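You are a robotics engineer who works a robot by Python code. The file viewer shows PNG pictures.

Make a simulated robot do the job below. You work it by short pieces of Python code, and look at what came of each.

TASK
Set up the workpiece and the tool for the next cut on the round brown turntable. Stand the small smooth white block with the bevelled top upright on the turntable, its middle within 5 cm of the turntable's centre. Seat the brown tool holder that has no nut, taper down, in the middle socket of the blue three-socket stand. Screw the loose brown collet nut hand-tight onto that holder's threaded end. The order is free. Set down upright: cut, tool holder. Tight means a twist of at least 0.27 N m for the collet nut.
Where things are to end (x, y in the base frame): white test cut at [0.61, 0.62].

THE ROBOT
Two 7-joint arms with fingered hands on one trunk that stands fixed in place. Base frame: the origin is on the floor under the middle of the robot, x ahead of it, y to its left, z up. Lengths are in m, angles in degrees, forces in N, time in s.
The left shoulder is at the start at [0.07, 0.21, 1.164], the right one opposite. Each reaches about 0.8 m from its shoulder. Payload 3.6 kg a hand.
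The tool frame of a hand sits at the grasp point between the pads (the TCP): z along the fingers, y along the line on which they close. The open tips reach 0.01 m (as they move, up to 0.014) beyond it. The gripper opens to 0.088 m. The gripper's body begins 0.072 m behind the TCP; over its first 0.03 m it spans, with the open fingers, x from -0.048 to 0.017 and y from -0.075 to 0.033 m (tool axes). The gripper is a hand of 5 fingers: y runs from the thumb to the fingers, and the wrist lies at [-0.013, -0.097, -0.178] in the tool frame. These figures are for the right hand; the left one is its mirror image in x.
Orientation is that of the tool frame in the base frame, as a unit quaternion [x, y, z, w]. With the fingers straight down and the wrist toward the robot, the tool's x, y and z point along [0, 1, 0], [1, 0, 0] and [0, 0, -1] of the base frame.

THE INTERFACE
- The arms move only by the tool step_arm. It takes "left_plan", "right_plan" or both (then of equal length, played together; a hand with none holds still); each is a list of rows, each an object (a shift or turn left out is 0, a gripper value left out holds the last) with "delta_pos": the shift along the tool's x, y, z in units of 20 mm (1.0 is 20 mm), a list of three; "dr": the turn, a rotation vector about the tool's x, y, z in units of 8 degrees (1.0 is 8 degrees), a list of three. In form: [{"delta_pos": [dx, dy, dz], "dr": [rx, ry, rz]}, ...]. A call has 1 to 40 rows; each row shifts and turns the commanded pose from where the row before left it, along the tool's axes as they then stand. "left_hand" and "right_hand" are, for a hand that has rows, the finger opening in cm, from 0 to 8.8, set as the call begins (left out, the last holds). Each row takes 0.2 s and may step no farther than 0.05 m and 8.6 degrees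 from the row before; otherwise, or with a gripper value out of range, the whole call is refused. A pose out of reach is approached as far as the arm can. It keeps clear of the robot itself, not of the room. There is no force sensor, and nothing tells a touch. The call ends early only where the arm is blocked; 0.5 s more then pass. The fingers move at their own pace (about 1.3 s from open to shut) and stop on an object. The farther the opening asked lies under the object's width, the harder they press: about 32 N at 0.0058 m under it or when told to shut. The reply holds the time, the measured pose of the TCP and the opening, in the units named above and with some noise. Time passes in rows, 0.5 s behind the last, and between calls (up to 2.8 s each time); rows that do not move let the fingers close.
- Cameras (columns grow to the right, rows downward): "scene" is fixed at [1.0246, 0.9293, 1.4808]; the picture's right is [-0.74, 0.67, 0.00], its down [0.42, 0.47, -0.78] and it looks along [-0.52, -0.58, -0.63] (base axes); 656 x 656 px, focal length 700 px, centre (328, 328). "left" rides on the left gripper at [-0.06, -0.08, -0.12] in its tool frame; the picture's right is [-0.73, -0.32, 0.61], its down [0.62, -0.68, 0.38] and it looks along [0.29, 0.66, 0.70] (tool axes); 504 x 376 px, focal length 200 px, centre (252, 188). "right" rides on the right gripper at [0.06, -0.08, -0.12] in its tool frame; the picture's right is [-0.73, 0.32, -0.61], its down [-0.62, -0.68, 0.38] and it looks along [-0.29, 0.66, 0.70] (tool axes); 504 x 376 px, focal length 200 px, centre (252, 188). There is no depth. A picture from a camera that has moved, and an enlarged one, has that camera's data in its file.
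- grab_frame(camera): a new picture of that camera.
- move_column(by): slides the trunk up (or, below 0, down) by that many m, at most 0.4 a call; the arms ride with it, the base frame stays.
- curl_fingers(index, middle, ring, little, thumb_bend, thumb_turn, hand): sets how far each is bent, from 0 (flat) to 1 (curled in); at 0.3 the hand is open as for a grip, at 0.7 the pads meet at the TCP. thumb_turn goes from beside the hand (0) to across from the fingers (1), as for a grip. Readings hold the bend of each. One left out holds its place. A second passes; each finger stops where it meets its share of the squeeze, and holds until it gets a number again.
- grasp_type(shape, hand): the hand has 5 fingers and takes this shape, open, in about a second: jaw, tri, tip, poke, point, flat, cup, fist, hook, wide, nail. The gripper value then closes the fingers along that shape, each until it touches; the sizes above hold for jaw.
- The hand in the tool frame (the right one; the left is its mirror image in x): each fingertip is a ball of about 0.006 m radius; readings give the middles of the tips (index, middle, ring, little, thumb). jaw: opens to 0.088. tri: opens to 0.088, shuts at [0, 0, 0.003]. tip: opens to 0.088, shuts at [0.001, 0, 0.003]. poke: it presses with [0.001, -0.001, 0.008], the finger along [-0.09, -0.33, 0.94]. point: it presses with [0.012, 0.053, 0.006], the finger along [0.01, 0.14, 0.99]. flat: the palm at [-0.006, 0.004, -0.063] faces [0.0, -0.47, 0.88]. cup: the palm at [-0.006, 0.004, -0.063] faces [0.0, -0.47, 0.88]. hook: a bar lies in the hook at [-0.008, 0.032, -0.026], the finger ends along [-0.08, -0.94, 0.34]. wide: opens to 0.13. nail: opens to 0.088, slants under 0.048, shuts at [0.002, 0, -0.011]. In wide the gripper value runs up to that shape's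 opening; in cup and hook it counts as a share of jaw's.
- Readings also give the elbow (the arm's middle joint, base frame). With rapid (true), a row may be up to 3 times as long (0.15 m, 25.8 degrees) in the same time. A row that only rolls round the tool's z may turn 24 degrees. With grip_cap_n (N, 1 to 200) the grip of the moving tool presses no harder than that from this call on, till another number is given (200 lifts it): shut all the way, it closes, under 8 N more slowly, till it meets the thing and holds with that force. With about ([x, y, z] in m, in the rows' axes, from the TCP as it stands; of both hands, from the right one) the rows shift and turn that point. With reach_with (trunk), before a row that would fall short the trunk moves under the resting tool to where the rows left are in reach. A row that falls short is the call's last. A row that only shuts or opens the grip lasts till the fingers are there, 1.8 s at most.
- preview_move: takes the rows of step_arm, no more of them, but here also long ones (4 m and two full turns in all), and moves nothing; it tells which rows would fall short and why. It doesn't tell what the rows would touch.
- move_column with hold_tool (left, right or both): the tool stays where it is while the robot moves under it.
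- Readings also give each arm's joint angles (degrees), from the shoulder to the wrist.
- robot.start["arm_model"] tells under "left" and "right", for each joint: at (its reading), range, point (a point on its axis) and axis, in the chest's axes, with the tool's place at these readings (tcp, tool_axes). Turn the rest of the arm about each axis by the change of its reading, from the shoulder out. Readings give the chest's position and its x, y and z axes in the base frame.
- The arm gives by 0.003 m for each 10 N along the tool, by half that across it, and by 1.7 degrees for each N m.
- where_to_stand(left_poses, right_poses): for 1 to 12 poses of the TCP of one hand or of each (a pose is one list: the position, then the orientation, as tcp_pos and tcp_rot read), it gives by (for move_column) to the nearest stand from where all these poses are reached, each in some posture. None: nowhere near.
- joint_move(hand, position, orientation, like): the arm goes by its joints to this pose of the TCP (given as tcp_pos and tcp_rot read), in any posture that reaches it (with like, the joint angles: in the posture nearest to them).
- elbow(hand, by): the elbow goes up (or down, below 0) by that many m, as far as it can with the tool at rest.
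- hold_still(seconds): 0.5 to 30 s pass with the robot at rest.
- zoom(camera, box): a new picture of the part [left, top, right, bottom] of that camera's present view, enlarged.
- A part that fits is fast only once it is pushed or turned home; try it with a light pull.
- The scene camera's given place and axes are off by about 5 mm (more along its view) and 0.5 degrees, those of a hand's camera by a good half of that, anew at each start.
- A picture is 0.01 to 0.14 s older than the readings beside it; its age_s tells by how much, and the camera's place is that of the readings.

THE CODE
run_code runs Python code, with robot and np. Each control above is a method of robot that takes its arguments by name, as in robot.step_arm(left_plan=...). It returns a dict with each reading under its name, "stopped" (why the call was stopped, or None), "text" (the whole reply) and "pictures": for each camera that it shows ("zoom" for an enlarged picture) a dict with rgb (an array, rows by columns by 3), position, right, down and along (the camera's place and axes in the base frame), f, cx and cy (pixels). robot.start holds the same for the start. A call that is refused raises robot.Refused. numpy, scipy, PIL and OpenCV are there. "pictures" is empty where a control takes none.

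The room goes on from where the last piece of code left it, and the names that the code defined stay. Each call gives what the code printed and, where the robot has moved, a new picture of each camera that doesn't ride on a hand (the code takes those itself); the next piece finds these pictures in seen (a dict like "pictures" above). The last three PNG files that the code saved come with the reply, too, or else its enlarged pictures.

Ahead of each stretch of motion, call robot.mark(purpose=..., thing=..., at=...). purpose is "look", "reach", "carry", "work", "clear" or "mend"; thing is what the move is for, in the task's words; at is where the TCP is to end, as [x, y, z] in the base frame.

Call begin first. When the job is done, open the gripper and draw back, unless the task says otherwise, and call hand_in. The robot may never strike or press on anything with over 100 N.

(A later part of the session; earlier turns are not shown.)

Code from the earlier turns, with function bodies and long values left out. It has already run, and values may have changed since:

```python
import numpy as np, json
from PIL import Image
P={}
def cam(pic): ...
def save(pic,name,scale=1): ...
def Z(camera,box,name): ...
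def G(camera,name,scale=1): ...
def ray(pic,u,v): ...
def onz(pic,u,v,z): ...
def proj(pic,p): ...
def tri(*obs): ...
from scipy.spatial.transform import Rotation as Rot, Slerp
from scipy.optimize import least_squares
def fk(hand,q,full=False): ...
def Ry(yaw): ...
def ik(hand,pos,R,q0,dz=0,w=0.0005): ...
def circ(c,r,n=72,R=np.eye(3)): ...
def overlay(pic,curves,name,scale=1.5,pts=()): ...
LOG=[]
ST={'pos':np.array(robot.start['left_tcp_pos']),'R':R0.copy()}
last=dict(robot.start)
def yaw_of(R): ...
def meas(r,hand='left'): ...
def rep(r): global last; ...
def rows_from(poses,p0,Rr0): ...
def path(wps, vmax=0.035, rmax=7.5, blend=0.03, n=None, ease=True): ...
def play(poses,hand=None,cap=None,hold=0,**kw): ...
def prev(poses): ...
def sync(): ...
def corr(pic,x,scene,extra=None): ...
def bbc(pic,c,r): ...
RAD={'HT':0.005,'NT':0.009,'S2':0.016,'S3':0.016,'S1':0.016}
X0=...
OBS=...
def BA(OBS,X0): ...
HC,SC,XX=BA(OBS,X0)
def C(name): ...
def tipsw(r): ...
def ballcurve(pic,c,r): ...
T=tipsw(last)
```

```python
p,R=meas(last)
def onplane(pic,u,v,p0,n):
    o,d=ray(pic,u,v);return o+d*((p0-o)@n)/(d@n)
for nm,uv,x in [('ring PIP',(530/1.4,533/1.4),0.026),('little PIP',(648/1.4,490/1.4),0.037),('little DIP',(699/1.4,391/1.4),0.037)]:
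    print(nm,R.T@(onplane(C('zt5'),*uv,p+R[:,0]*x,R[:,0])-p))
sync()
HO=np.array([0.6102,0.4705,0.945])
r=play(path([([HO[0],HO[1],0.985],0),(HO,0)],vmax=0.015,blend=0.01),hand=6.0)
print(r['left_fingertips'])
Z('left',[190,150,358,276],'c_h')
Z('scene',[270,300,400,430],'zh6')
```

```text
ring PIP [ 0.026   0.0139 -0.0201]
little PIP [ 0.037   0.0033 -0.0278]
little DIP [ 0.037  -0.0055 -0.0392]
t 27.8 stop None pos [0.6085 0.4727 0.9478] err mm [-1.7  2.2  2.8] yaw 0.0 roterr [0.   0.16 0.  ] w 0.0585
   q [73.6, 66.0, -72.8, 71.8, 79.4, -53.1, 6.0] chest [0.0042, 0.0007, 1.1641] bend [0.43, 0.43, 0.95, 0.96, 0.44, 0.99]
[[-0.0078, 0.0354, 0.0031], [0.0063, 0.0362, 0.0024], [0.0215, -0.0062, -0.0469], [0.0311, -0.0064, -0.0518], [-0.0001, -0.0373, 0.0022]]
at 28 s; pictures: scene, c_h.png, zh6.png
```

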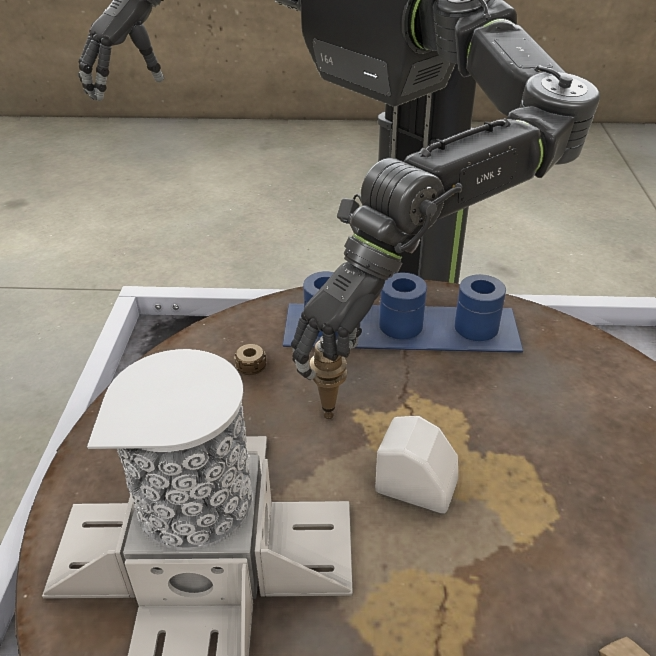

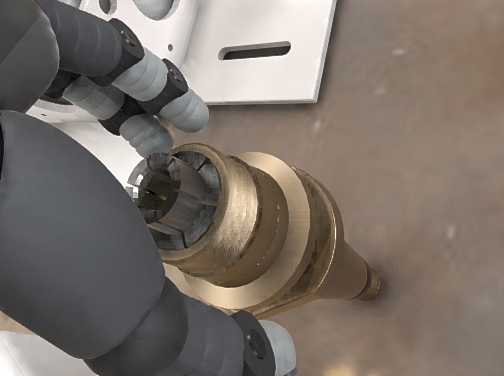

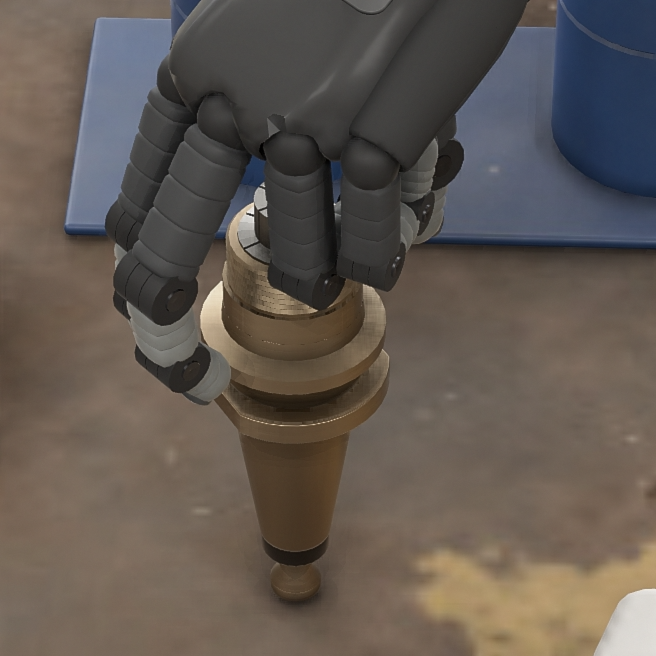

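```python
ST['pos']=ST['pos']+np.array([-0.0022,0.0027,0.0008])
r=play(path([(HO,0)],n=2,ease=False),hold=1)
e=meas(r)[0]-HO
if np.linalg.norm(e[:2])<0.002:
    r=play([],hand=0,hold=1,cap=30)
    print(r['left_fingertips'])
Z('left',[190,150,358,276],'d_h')
Z('scene',[270,300,400,430],'zh7')
```

```text
t 29.0 stop None pos [0.6121 0.4695 0.9442] err mm [ 1.9 -1.  -0.8] yaw 0.0 roterr [0.   0.16 0.  ] w 0.0604
   q [73.6, 65.3, -72.8, 71.2, 79.0, -53.0, 6.3] chest [0.0041, 0.0007, 1.1641] bend [0.43, 0.43, 0.95, 0.96, 0.43, 0.99]
at 29 s; pictures: scene, d_h.png, zh7.png
```

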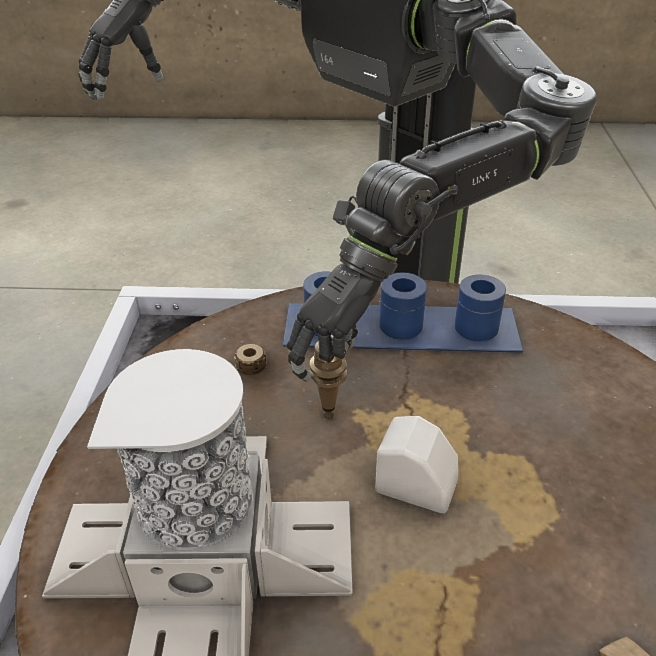

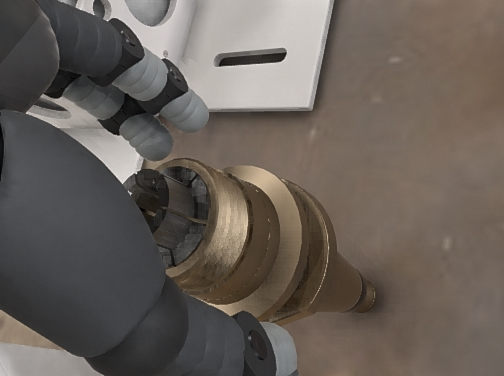

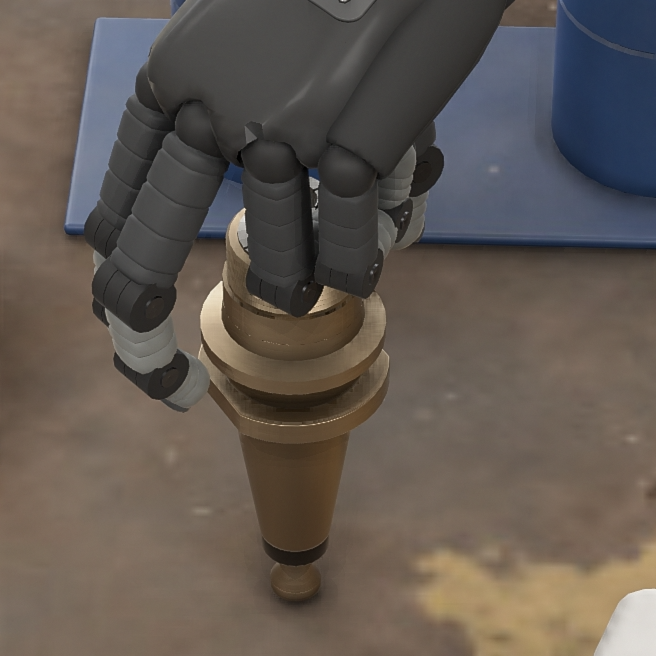

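```python
r=play([(HO+[-0.0008,0.0003,0],Ry(0))],hand=0,hold=1,cap=30)
print(r['left_fingertips'])
Z('left',[190,150,358,276],'e_h')
Z('scene',[270,300,400,430],'zh8')
```

```text
t 31.2 stop None pos [0.6115 0.4698 0.9462] err mm [ 2.1 -1.   1.2] yaw 0.0 roterr [0.   0.16 0.  ] w 0.0221
   q [73.7, 65.4, -72.8, 71.4, 79.1, -53.1, 6.3] chest [0.0031, 0.0014, 1.1639] bend [0.61, 0.61, 0.97, 0.98, 0.57, 1.0]
[[-0.007, 0.0145, 0.0046], [0.0059, 0.0158, 0.0023], [0.0218, -0.0061, -0.0486], [0.0309, -0.0074, -0.0536], [0.0003, -0.0225, 0.0034]]
at 31 s; pictures: scene, e_h.png, zh8.png
```

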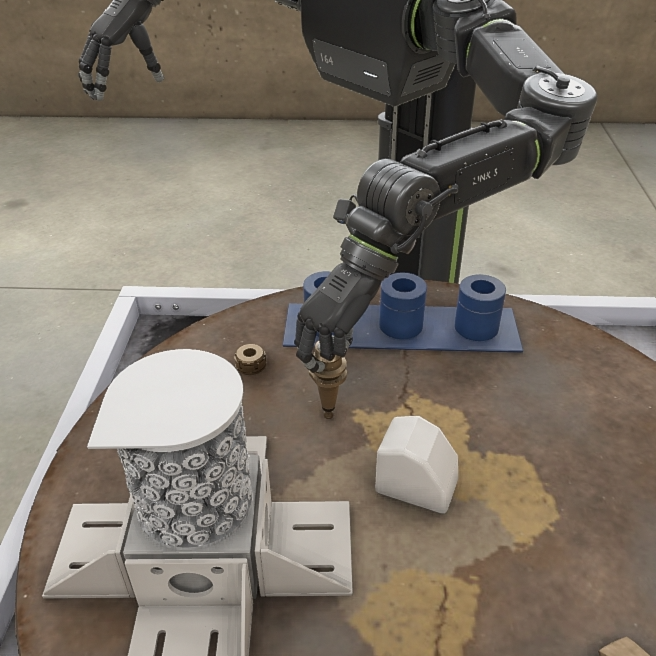

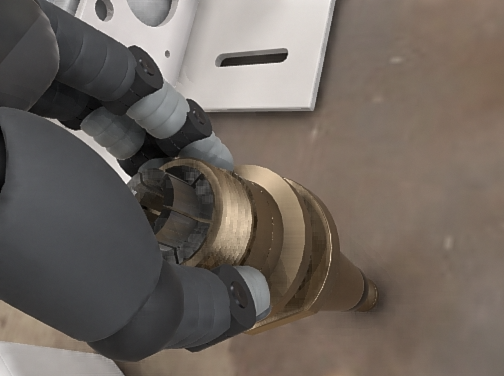

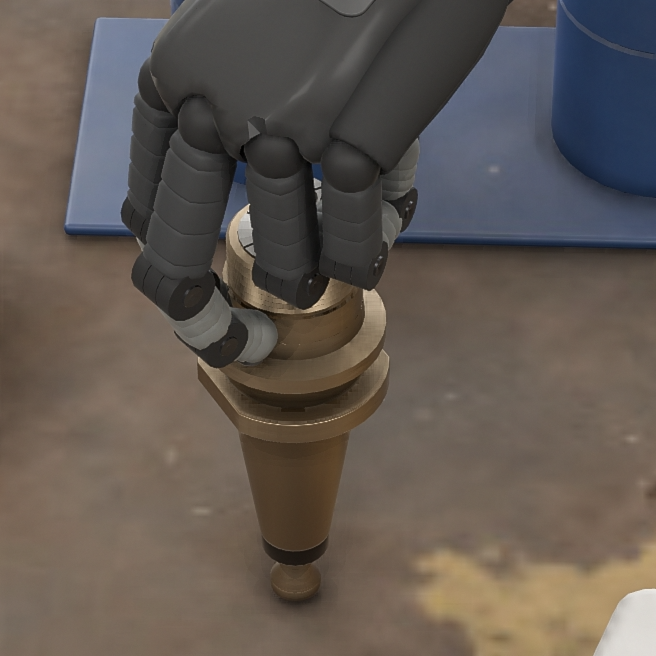

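```python
S2=XX['S2']
tp=np.array([S2[0]+0.0022,S2[1]-0.001,1.032])
robot.mark(purpose='carry',thing='tool holder',at=[float(tp[0]),float(tp[1]),0.951])
p0=ST['pos']
pp=path([([p0[0],p0[1],1.0],0),([0.52,0.44,1.045],0),([tp[0],tp[1],1.045],0),(tp,0)],vmax=0.024,blend=0.035)
prev(pp)
r=play(pp,hold=1)
print(r['left_fingertips'])
Z('left',[210,170,378,296],'f_h')
Z('scene',[330,180,480,330],'zh9')
```

```text
every row is in reach
left fingertips at the last pose, as now bent (base frame): [[0.428, 0.401, 1.028], [0.429, 0.415, 1.029], [0.407, 0.429, 1.081], [0.406, 0.439, 1.086], [0.391, 0.408, 1.029]]
t 34.7 stop None pos [0.4125 0.408  1.0333] err mm [0.8 0.2 1.3] yaw 0.0 roterr [0.   0.16 0.  ] w 0.0
   q [77.0, 101.4, -68.3, 125.7, 80.4, -62.5, 28.5] chest [0.0027, 0.0022, 1.1603] bend [0.72, 0.76, 1.0, 1.0, 0.78, 1.0]
[[-0.0063, -0.0025, 0.001], [0.009, -0.0083, -0.0036], [0.0217, -0.0049, -0.0538], [0.0306, -0.0051, -0.0586], [-0.0001, 0.0098, -0.0042]]
at 35 s; pictures: scene, f_h.png, zh9.png
```

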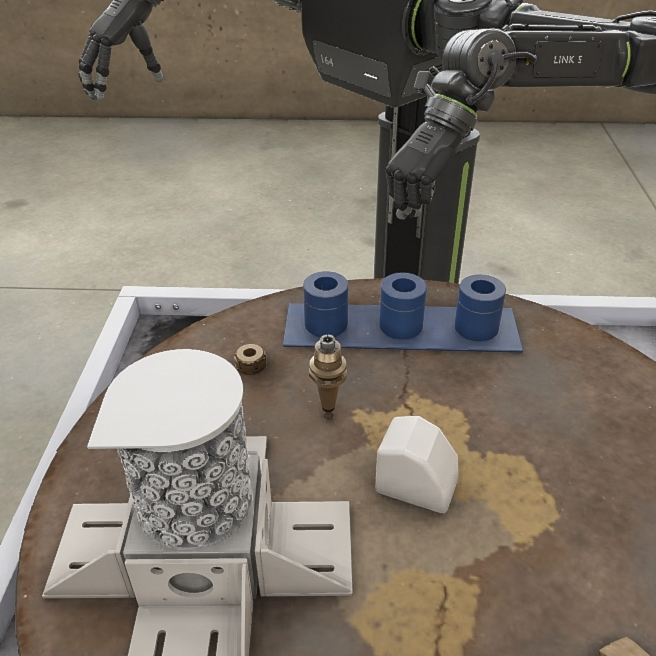

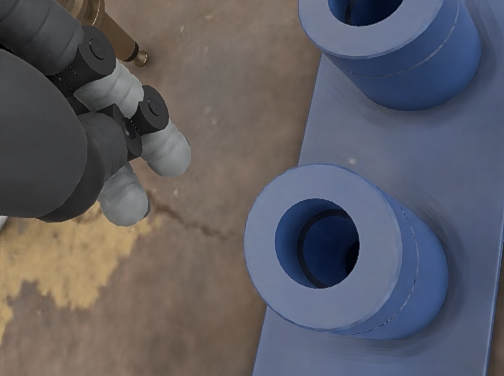

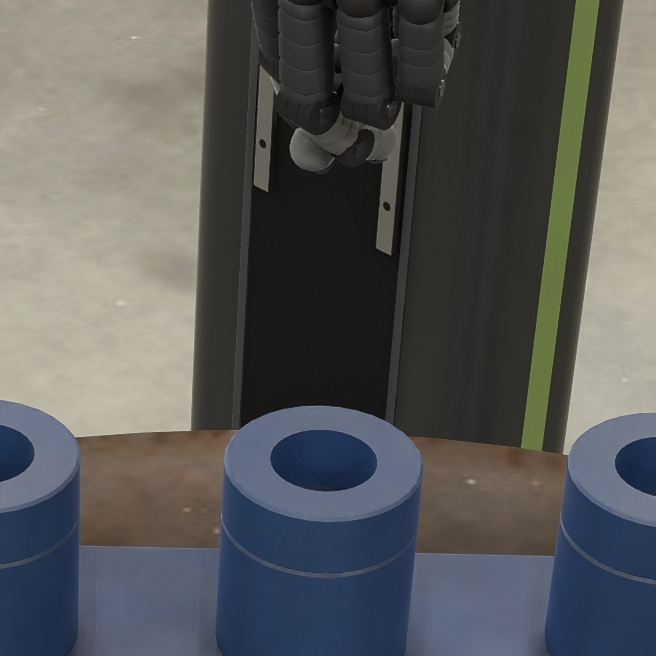

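```python
Z('scene',[275,320,385,430],'zh10')
G('left','l6',2)
a=P['zh']['rgb'];b=P['zh10']['rgb']
Image.fromarray(np.hstack([a[:,150:500],b[:,150:500]])).resize((1050,984)).save('o1.png')
print(last['text'])
print(LOG[-2]['text'])
```

```text
t: 34.7
left_tcp_pos: [0.4125, 0.408, 1.0333]
left_tcp_rot: [0.707, 0.707, -0.001, -0.001]
left_grip_width: 0.0
left_shape: tri
left_bend: [0.72, 0.76, 1.0, 1.0, 0.78, 1.0]
left_fingertips: [[-0.0063, -0.0025, 0.001], [0.009, -0.0083, -0.0036], [0.0217, -0.0049, -0.0538], [0.0306, -0.0051, -0.0586], [-0.0001, 0.0098, -0.0042]]
left_joint angles: [77.0, 101.4, -68.3, 125.7, 80.4, -62.5, 28.5]
left_elbow: [0.0404, 0.517, 1.179]
right_tcp_pos: [0.5689, 0.0032, 1.1337]
right_tcp_rot: [0.707, 0.707, -0.001, 0.0]
right_grip_width: 0.0876
right_shape: jaw
right_bend: [0.3, 0.3, 0.3, 0.3, 0.3, 0.97]
right_fingertips: [[0.0049, 0.0491, 0.0015], [-0.0093, 0.0505, 0.0033], [-0.024, 0.0502, 0.0014], [-0.0363, 0.0483, -0.0162], [-0.0003, -0.0494, 0.0008]]
right_joint angles: [116.1, 17.2, -97.1, 87.9, -100.2, 79.4, -107.7]
right_elbow: [0.3394, -0.2751, 1.2884]
left joints allow a turn about the tool's z of: [70.0, -30.0]
trunk travel left (down, up): [-0.7, 0.24]
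chest position: [0.0027, 0.0022, 1.1603]
chest axes: [[1.0, 0.0, -0.0023], [0.0, 1.0, -0.0015], [0.0023, 0.0015, 1.0]]
t: 31.2
left_tcp_pos: [0.6115, 0.4698, 0.9462]
left_tcp_rot: [0.707, 0.707, -0.001, -0.001]
left_grip_width: 0.0221
left_shape: tri
left_bend: [0.61, 0.61, 0.97, 0.98, 0.57, 1.0]
left_fingertips: [[-0.007, 0.0145, 0.0046], [0.0059, 0.0158, 0.0023], [0.0218, -0.0061, -0.0486], [0.0309, -0.0074, -0.0536], [0.0003, -0.0225, 0.0034]]
left_joint angles: [73.7, 65.4, -72.8, 71.4, 79.1, -53.1, 6.3]
left_elbow: [0.2184, 0.4751, 1.1304]
right_tcp_pos: [0.5688, 0.003, 1.1338]
right_tcp_rot: [0.707, 0.707, -0.001, 0.0]
right_grip_width: 0.0876
right_shape: jaw
right_bend: [0.3, 0.3, 0.3, 0.3, 0.3, 0.97]
right_fingertips: [[0.0049, 0.0491, 0.0015], [-0.0093, 0.0505, 0.0033], [-0.024, 0.0502, 0.0014], [-0.0363, 0.0483, -0.0162], [-0.0003, -0.0494, 0.0008]]
right_joint angles: [116.0, 17.4, -97.2, 88.4, -100.5, 79.3, -107.3]
right_elbow: [0.3403, -0.2706, 1.2944]
left joints allow a turn about the tool's z of: [50.0, -100.0]
trunk travel left (down, up): [-0.7, 0.24]
chest position: [0.0031, 0.0014, 1.1639]
chest axes: [[1.0, 0.0, -0.0029], [0.0, 1.0, -0.0013], [0.0029, 0.0013, 1.0]]
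at 35 s; pictures: zh10.png, l6.png, o1.png
```

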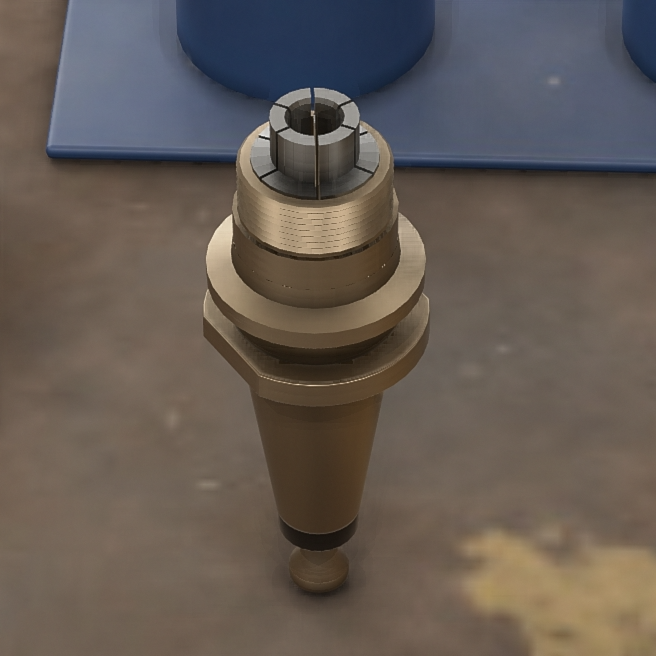

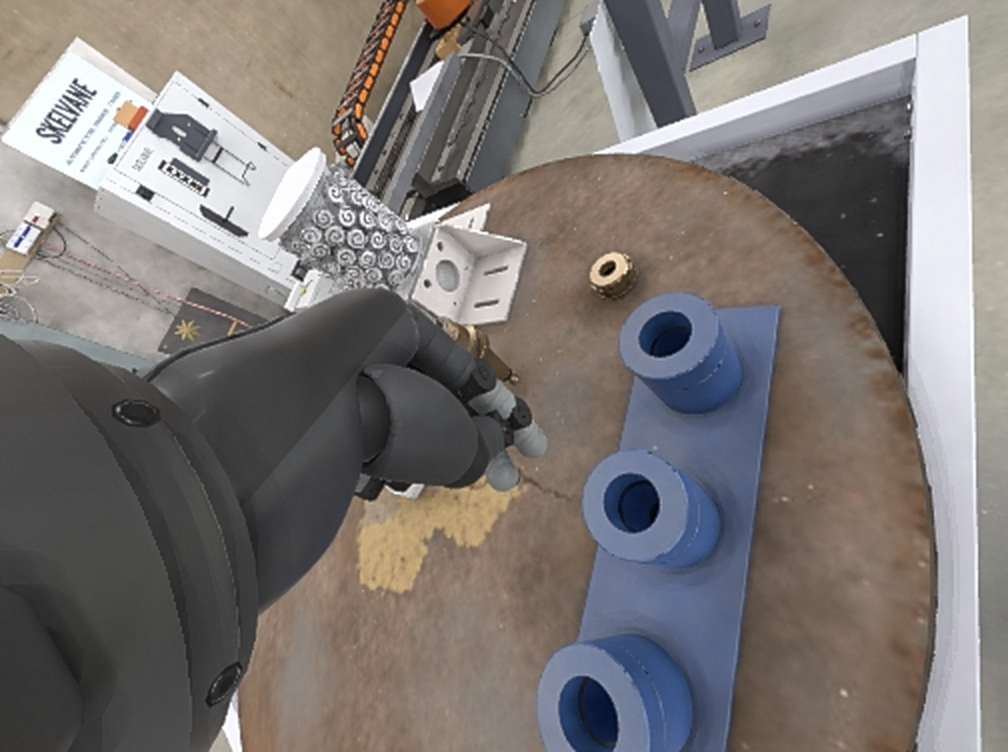

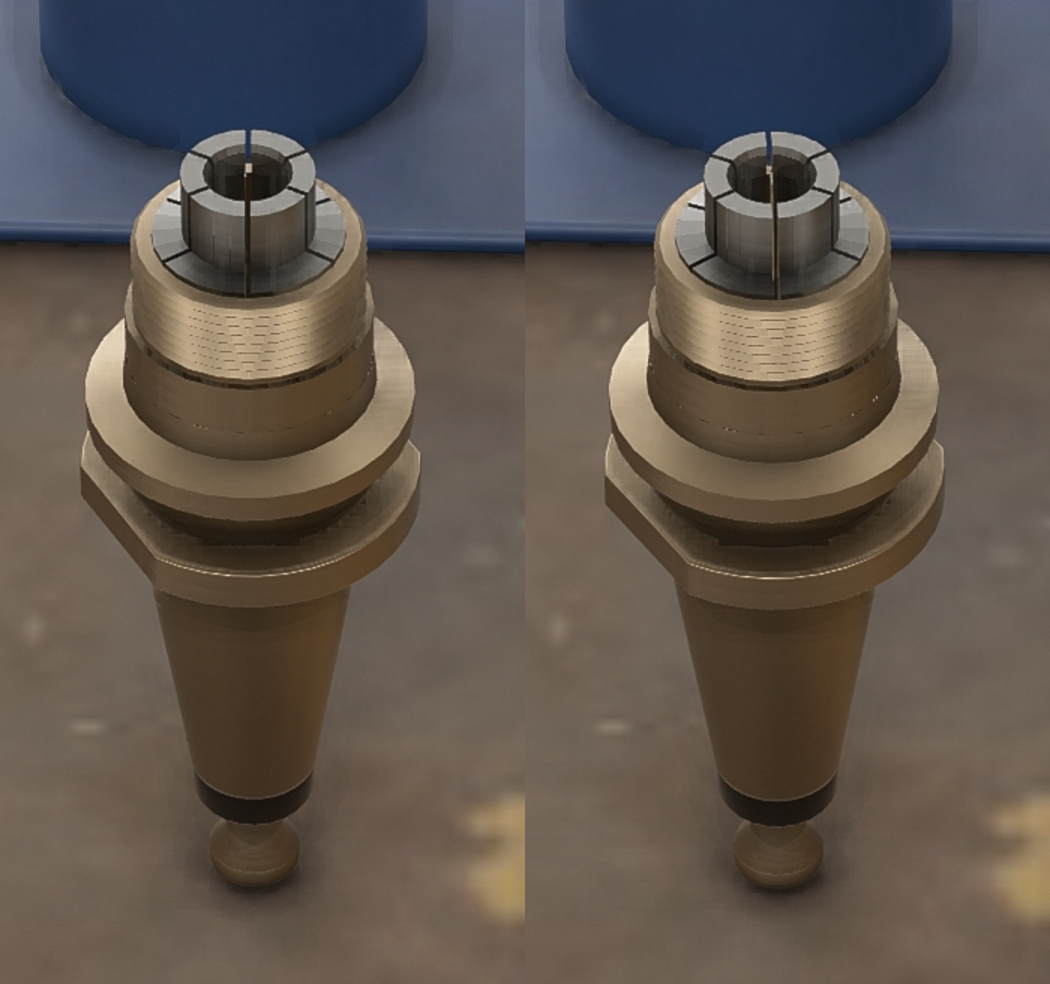

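```python
HO=np.array([0.609,0.4714,0.9455])
robot.mark(purpose='mend',thing='tool holder',at=[float(x) for x in HO])
pp=path([([HO[0],HO[1],1.01],0),(HO,0)],vmax=0.024,blend=0.025)
prev(pp)
r=play(pp,hand=6.0,cap=200,hold=2)
print(r['left_fingertips'])
Z('left',[190,150,358,276],'g_h')
Z('scene',[270,300,400,430],'zh11')
```

```text
every row is in reach
left fingertips at the last pose, as now bent (base frame): [[0.608, 0.466, 0.945], [0.601, 0.481, 0.949], [0.605, 0.493, 1.0], [0.605, 0.503, 1.005], [0.62, 0.472, 0.95]]
t 38.2 stop None pos [0.6125 0.4722 0.9464] err mm [3.5 0.8 0.9] yaw 0.0 roterr [0.   0.16 0.  ] w 0.061
   q [74.9, 65.7, -74.4, 71.1, 80.0, -52.8, 5.9] chest [0.0036, 0.0019, 1.1639] bend [0.43, 0.43, 0.95, 0.96, 0.42, 0.99]
[[-0.0075, 0.035, 0.0033], [0.0071, 0.0358, 0.0024], [0.0214, -0.006, -0.0457], [0.0315, -0.0052, -0.0521], [-0.0012, -0.0374, 0.0025]]
at 38 s; pictures: scene, g_h.png, zh11.png
```

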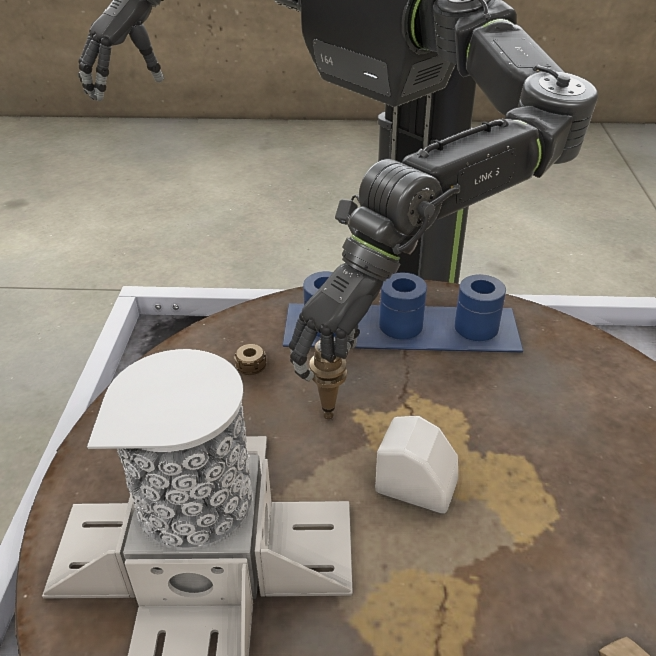

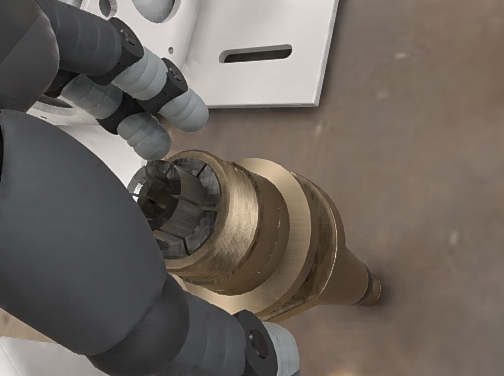

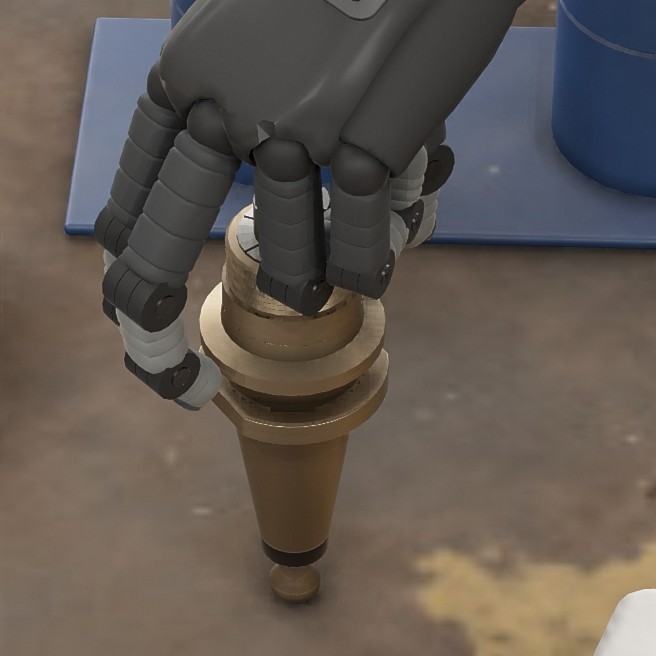

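```python
ST['pos']=ST['pos']+np.array([0.003,0.0005,0.0005])
r=play(path([(HO,0)],n=2,ease=False))
r=play([],hand=0,hold=5)
print(r['left_fingertips'])
Z('left',[190,150,358,276],'h_h0')
robot.mark(purpose='carry',thing='tool holder',at=[0.4117,0.4078,0.951])
r=play(path([(HO+[0,0,0.012],0)],n=5))
print(r['left_fingertips'])
Z('left',[190,150,358,276],'h_h')
Z('scene',[270,300,400,430],'zh12')
```

```text
t 39.1 stop None pos [0.6085 0.4716 0.9443] err mm [-0.5  0.2 -1.2] yaw 0.0 roterr [0.   0.16 0.  ] w 0.061
   q [74.5, 66.4, -74.4, 72.3, 79.7, -52.6, 6.5] chest [0.0034, 0.002, 1.164] bend [0.43, 0.43, 0.95, 0.96, 0.42, 0.99]
t 41.9 stop None pos [0.6084 0.472  0.9478] err mm [-0.6  0.6  2.3] yaw 0.08 roterr [-0.08 -0.4   0.08] w 0.0154
   q [74.5, 66.5, -74.3, 72.5, 79.7, -52.2, 6.6] chest [0.0033, 0.0014, 1.164] bend [0.62, 0.6, 1.0, 1.0, 0.58, 1.0]
[[-0.0085, 0.0145, 0.0033], [0.0103, 0.0162, 0.0048], [0.0211, -0.0071, -0.0529], [0.031, -0.0062, -0.0584], [-0.0009, -0.0174, 0.0014]]
t 43.4 stop None pos [0.6069 0.4736 0.9585] err mm [-2.1  2.2  1. ] yaw -0.08 roterr [-0.08  0.08 -0.08] w 0.0123
   q [75.6, 67.0, -73.7, 73.3, 79.7, -54.4, 6.7] chest [0.0032, 0.0024, 1.1637] bend [0.67, 0.6, 1.0, 1.0, 0.6, 1.0]
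[[-0.011, 0.0089, 0.0036], [0.0084, 0.0155, 0.004], [0.0201, -0.0033, -0.0555], [0.031, -0.0057, -0.0587], [0.0023, -0.018, 0.0022]]
at 43 s; pictures: scene, h_h0.png, h_h.png, zh12.png
```

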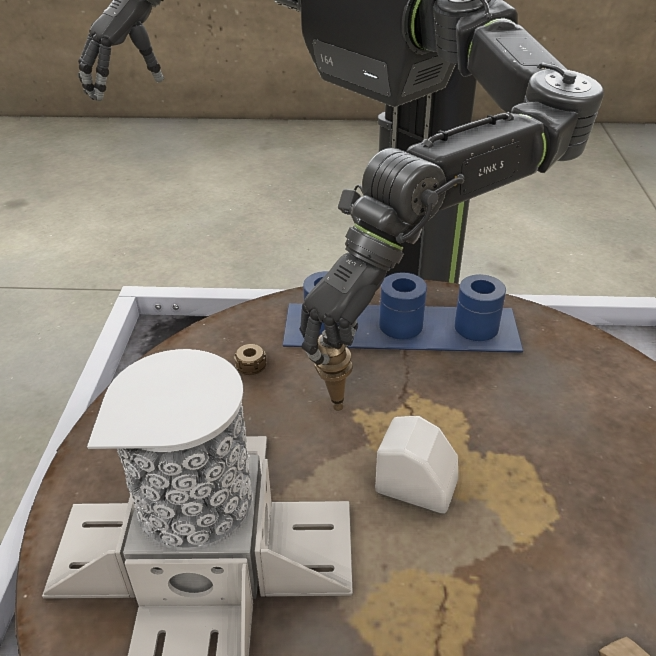

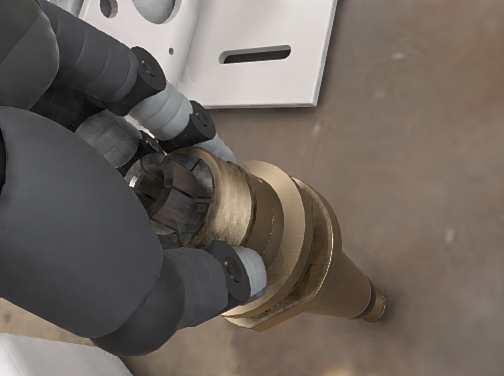

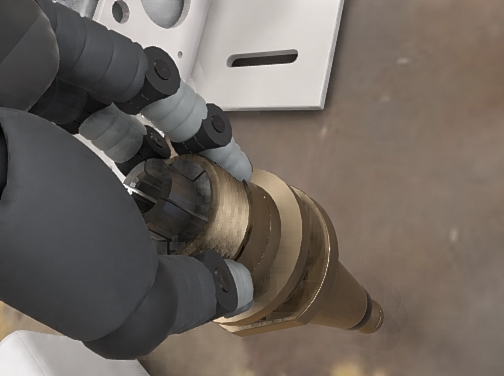

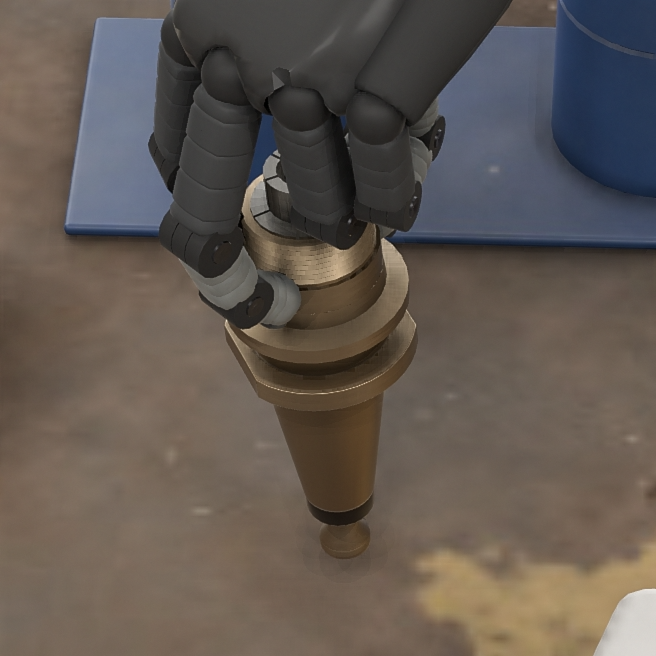

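```python
r=robot.hold_still(seconds=0.5);rep(r);print(r['left_fingertips'])
Z('left',[190,150,358,276],'i_h')
Z('scene',[270,300,400,430],'zh13')
def holder_curves(b,ax):
    ax=np.array(ax,float);ax/=np.linalg.norm(ax)
    a=np.cross([0,1,0],ax);a/=np.linalg.norm(a);R=np.array([a,np.cross(ax,a),ax]).T
    prof=[(0.127,0.0086),(0.1165,0.0125),(0.1045,0.016),(0.0905,0.0217),(0.076,0.0228),(0.0215,0.0087),(0.004,0.006)]
    return [circ(np.array(b)+ax*h,r,48,R) for h,r in prof]
st=tri((C('zh13'),345,540),(C('i_h'),371,318));print(st)
p,R=meas(last);print(R.T@(st[0]-p))
```

```text
t 43.9 stop None pos [0.6069 0.4739 0.9581] err mm [-2.1  2.5  0.6] yaw -0.08 roterr [-0.08  0.08 -0.08] w 0.0136
   q [75.6, 67.0, -73.7, 73.3, 79.7, -54.4, 6.7] chest [0.0033, 0.0025, 1.1637] bend [0.65, 0.65, 1.0, 1.0, 0.58, 0.97]
[[-0.0073, 0.0103, 0.0031], [0.0091, 0.0113, 0.0032], [0.0201, -0.0033, -0.0555], [0.031, -0.0057, -0.0587], [-0.0071, -0.0192, 0.0019]]
(array([0.5955, 0.475 , 0.8496]), [np.float64(0.0006004877873127389), np.float64(0.000600487787312676)])
[ 0.0012 -0.0112  0.1085]
at 44 s; pictures: scene, i_h.png, zh13.png
```

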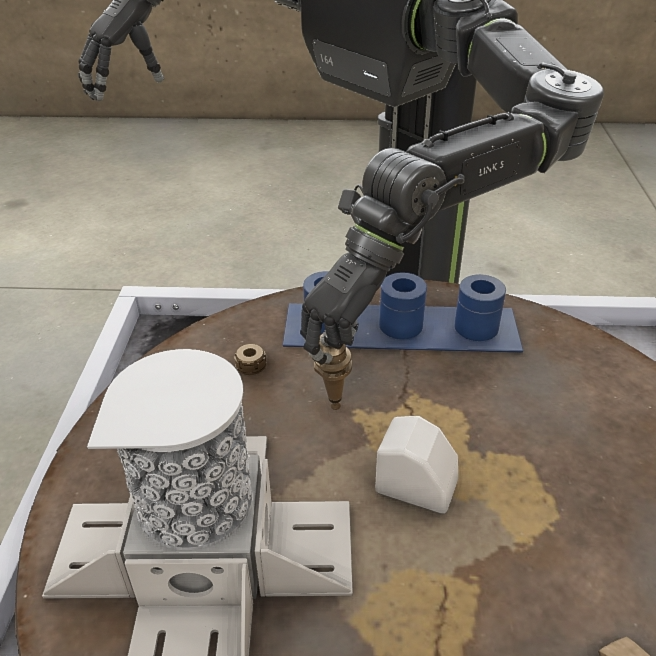

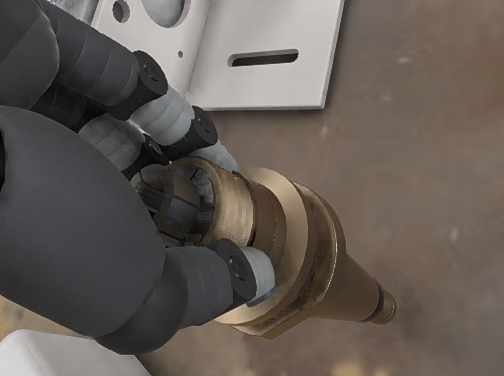

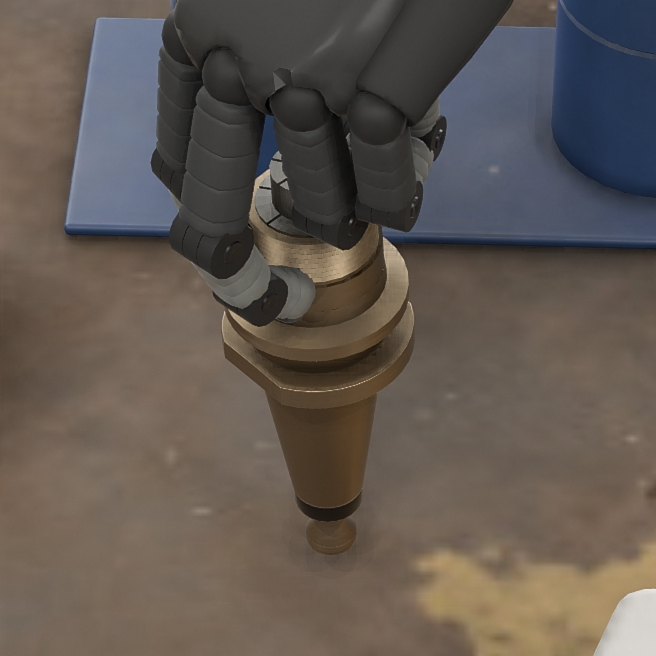

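```python
r=play([],hold=3,cap=15,hand=0);print(r['left_fingertips'])
Z('scene',[270,300,400,430],'zh14')
r=robot.hold_still(seconds=0.5);rep(r);print(r['left_fingertips'])
Z('left',[190,150,358,276],'j_h')
Z('scene',[270,300,400,430],'zh15')
```

```text
t 45.1 stop None pos [0.6068 0.4738 0.9581] err mm [-2.2  2.4  0.6] yaw -0.08 roterr [-0.08  0.08 -0.08] w 0.0162
   q [75.6, 67.0, -73.7, 73.3, 79.7, -54.4, 6.7] chest [0.0032, 0.0025, 1.1637] bend [0.66, 0.62, 1.0, 1.0, 0.6, 1.0]
[[-0.0081, 0.01, 0.003], [0.007, 0.0154, 0.0027], [0.0201, -0.0033, -0.0555], [0.031, -0.0057, -0.0587], [0.0014, -0.0202, 0.0033]]
t 45.6 stop None pos [0.6068 0.4738 0.958 ] err mm [-2.2  2.4  0.5] yaw -0.08 roterr [-0.08  0.08 -0.08] w 0.0168
   q [75.6, 67.0, -73.7, 73.3, 79.7, -54.4, 6.7] chest [0.0032, 0.0025, 1.1637] bend [0.66, 0.62, 1.0, 1.0, 0.58, 1.0]
[[-0.0083, 0.0108, 0.0039], [0.007, 0.0154, 0.0027], [0.0201, -0.0033, -0.0555], [0.031, -0.0057, -0.0587], [0.0007, -0.0201, 0.0032]]
at 46 s; pictures: scene, zh14.png, j_h.png, zh15.png
```

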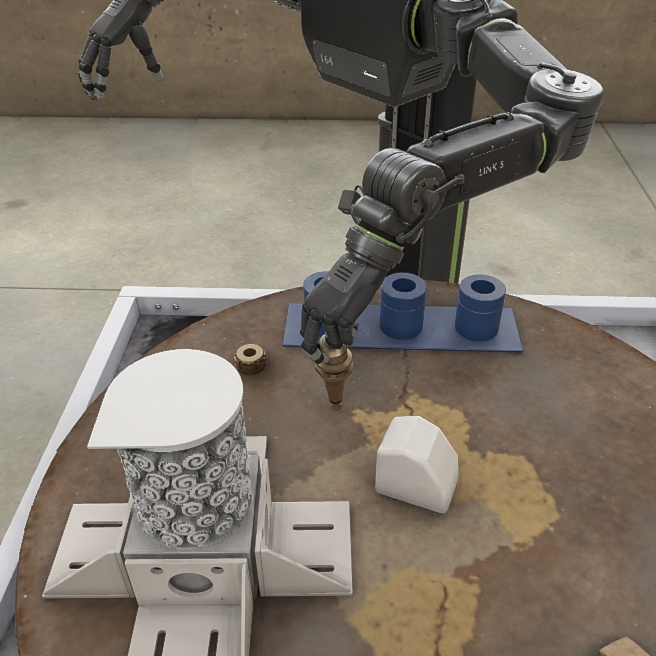

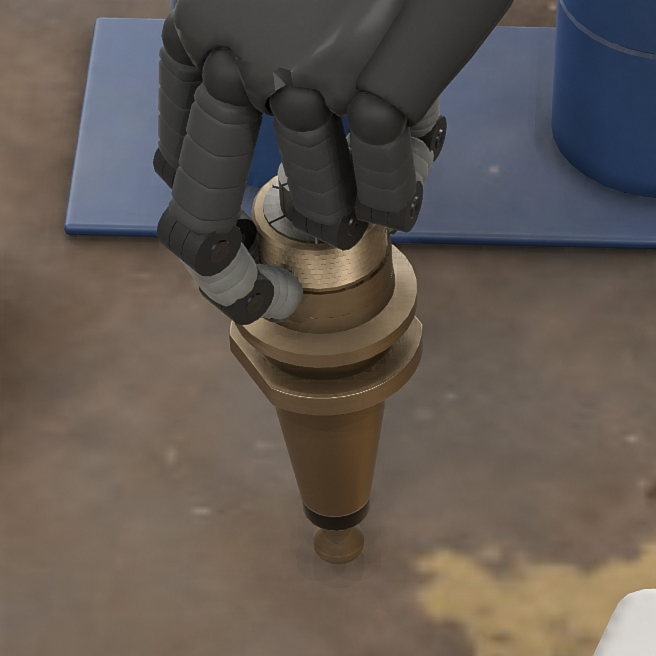

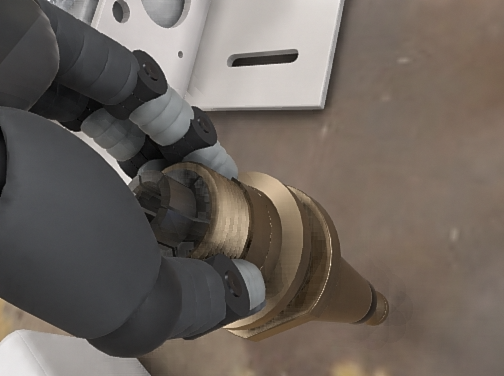

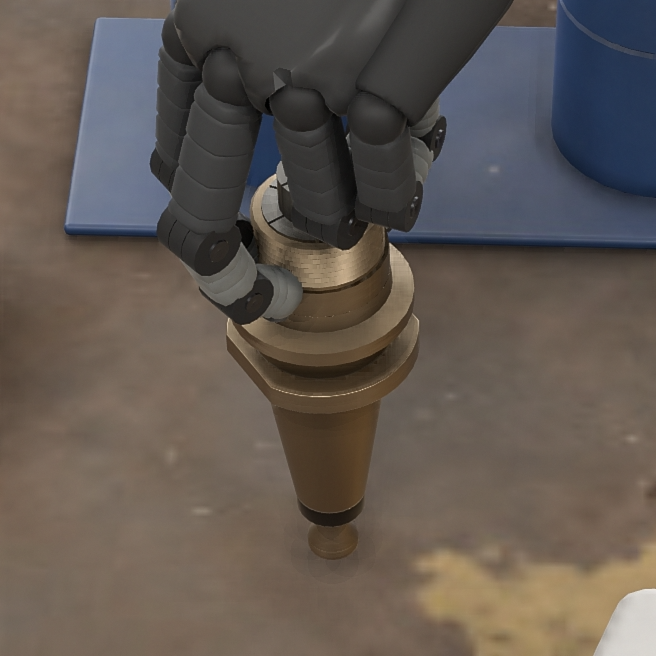

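```python
p,R=meas(last)
st=tri((C('zh15'),333,538),(C('j_h'),375,309));print(st,R.T@(st[0]-p))
fl=onz(C('zh15'),321,292,0.9405);print('flange',fl,R.T@(fl-p))
off=np.array([0.003,-0.003])  # tool x,y of the holder axis
tp=np.array([S2[0]-off[1],S2[1]-off[0],1.032])
p0=ST['pos']
pp=path([([p0[0]-0.01,p0[1],1.0],0),([0.52,0.44,1.04],0),([tp[0],tp[1],1.04],0),(tp,0)],vmax=0.016,blend=0.035)
print(len(pp))
r=play(pp,hold=1)
print(r['left_fingertips'])
Z('left',[200,170,368,296],'k_h')
Z('scene',[335,180,475,320],'zh16')
```

```text
(array([0.5973, 0.4721, 0.8493]), [np.float64(0.0003509092207822565), np.float64(0.0003509092207823101)]) [-0.0016 -0.0094  0.1087]
flange [0.6068 0.4776 0.9405] [ 0.0038 -0.      0.0175]
19
t 49.8 stop None pos [0.4094 0.4046 1.0317] err mm [-3.1 -1.2 -0.3] yaw -0.08 roterr [-0.08  0.08 -0.08] w 0.0166
   q [76.9, 101.9, -69.0, 127.0, 79.6, -61.9, 29.6] chest [0.0035, 0.0025, 1.1637] bend [0.66, 0.62, 1.0, 1.0, 0.58, 1.0]
[[-0.0066, 0.0109, 0.0029], [0.007, 0.0154, 0.0027], [0.0201, -0.0033, -0.0555], [0.031, -0.0057, -0.0587], [0.0007, -0.0201, 0.0032]]
at 50 s; pictures: scene, k_h.png, zh16.png
```

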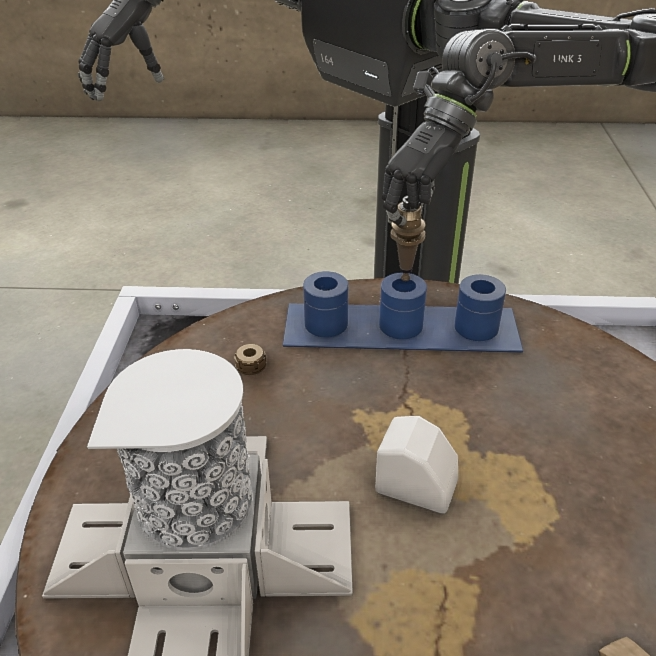

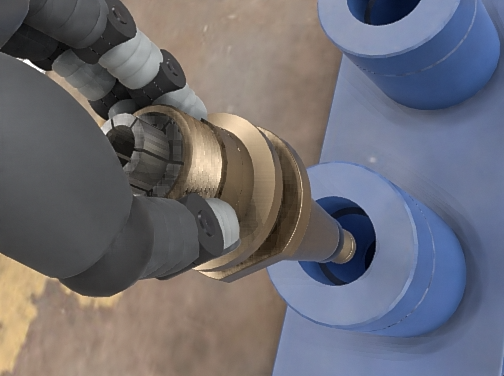

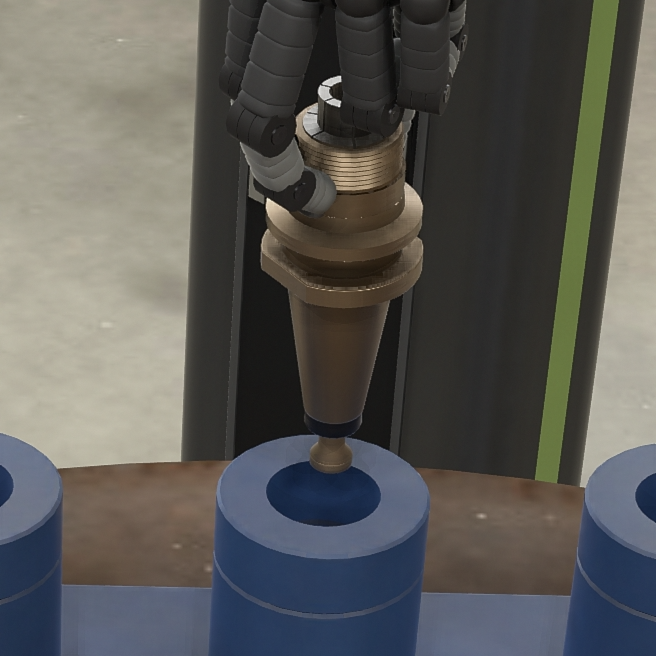

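```python
p,R=meas(last)
st=tri((C('zh16'),331,455),(C('k_h'),342,247));print(st,R.T@(st[0]-p))
tt=tri((C('zh16'),343,92),(C('k_h'),115,137));print(tt,R.T@(tt[0]-p))
ax=tt[0]-st[0];print(np.linalg.norm(ax));ax/=np.linalg.norm(ax);print(ax)
b=st[0]-ax*0.004
sk=[circ(S2,0.016)]
overlay(C('zh16'),holder_curves(b,ax)+sk,'o1',1.5)
overlay(C('k_h'),holder_curves(b,ax)+sk,'o2',2)
```

```text
(array([0.4018, 0.4047, 0.9237]), [np.float64(0.0004524183372126144), np.float64(0.0004524183372126954)]) [ 0.0002 -0.0074  0.108 ]
(array([0.4104, 0.4059, 1.0489]), [np.float64(0.00015387413033619528), np.float64(0.00015387413033629113)]) [ 0.0013  0.001  -0.0172]
0.12554964362874707
[0.0685 0.0101 0.9976]
at 50 s; pictures: o1.png, o2.png
```

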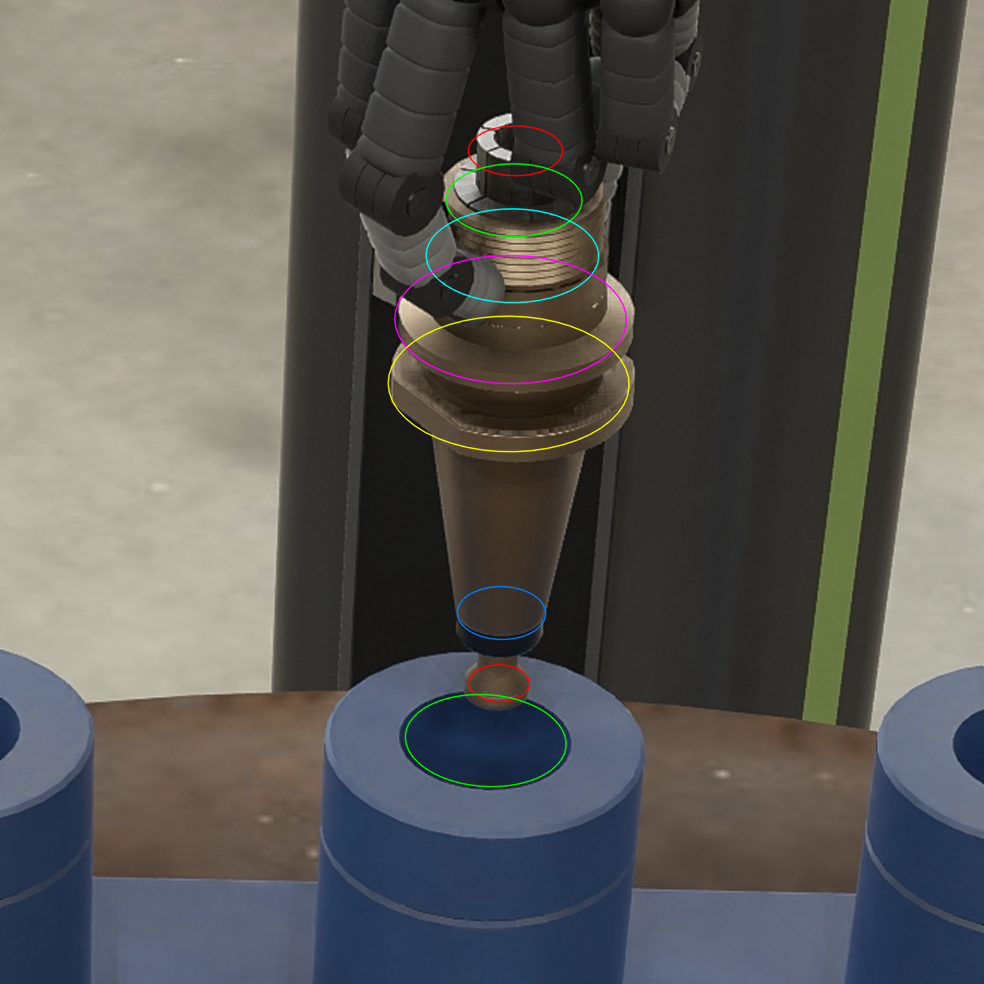

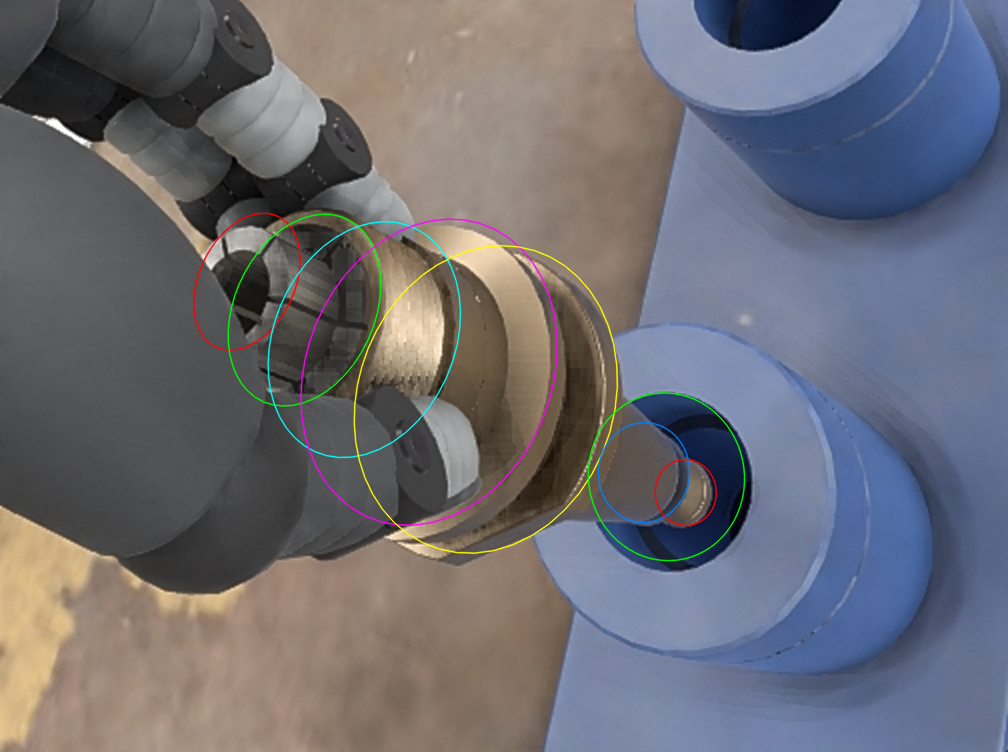

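```python
def glide(pos,R,n,ease=True):
    k=np.arange(n);w=np.minimum(1,np.minimum((k+1)/2,(n-k)/3)) if ease else np.ones(n)
    u=np.cumsum(w)/w.sum();sl=Slerp([0,1],Rot.from_matrix([ST['R'],R]))
    return [(ST['pos']+(np.array(pos)-ST['pos'])*t,sl(min(t,1)).as_matrix()) for t in u]
axh=np.array([0.058,0.02,1]);axh/=np.linalg.norm(axh)
rv=np.cross(axh,[0,0,1]);Rt=Rot.from_rotvec(rv).as_matrix()@Ry(0)
p0=ST['pos'].copy();Rs=ST['R'].copy()
tgt=p0+[0.0,0.0014,0];
zs=[1.031,1.028,1.022,1.013,1.003,0.993,0.984,0.976,0.970,0.967,0.966]
fr=[0.4,0.8,1,1,1,1,1,1,1,1,1]
sl=Slerp([0,1],Rot.from_matrix([Rs,Rt]))
pp=[(np.r_[(p0+(tgt-p0)*f)[:2],z],sl(f).as_matrix()) for z,f in zip(zs,fr)]
r=play(pp);print(r['left_fingertips'])
Z('left',[200,170,368,296],'m_h')
Z('scene',[348,215,458,325],'zh17')
```

```text
t 52.4 stop None pos [0.4107 0.407  0.967 ] err mm [-1.8 -0.2  1. ] yaw 0.13 roterr [-0.01  0.07  0.16] w 0.017
   q [73.6, 103.5, -80.9, 129.3, 64.6, -47.9, 36.6] chest [0.0032, 0.0019, 1.1632] bend [0.66, 0.62, 1.0, 1.0, 0.58, 1.0]
[[-0.0066, 0.0109, 0.0029], [0.0061, 0.0141, 0.0031], [0.0201, -0.0033, -0.0555], [0.031, -0.0057, -0.0587], [0.0007, -0.0201, 0.0032]]
at 52 s; pictures: scene, m_h.png, zh17.png
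```

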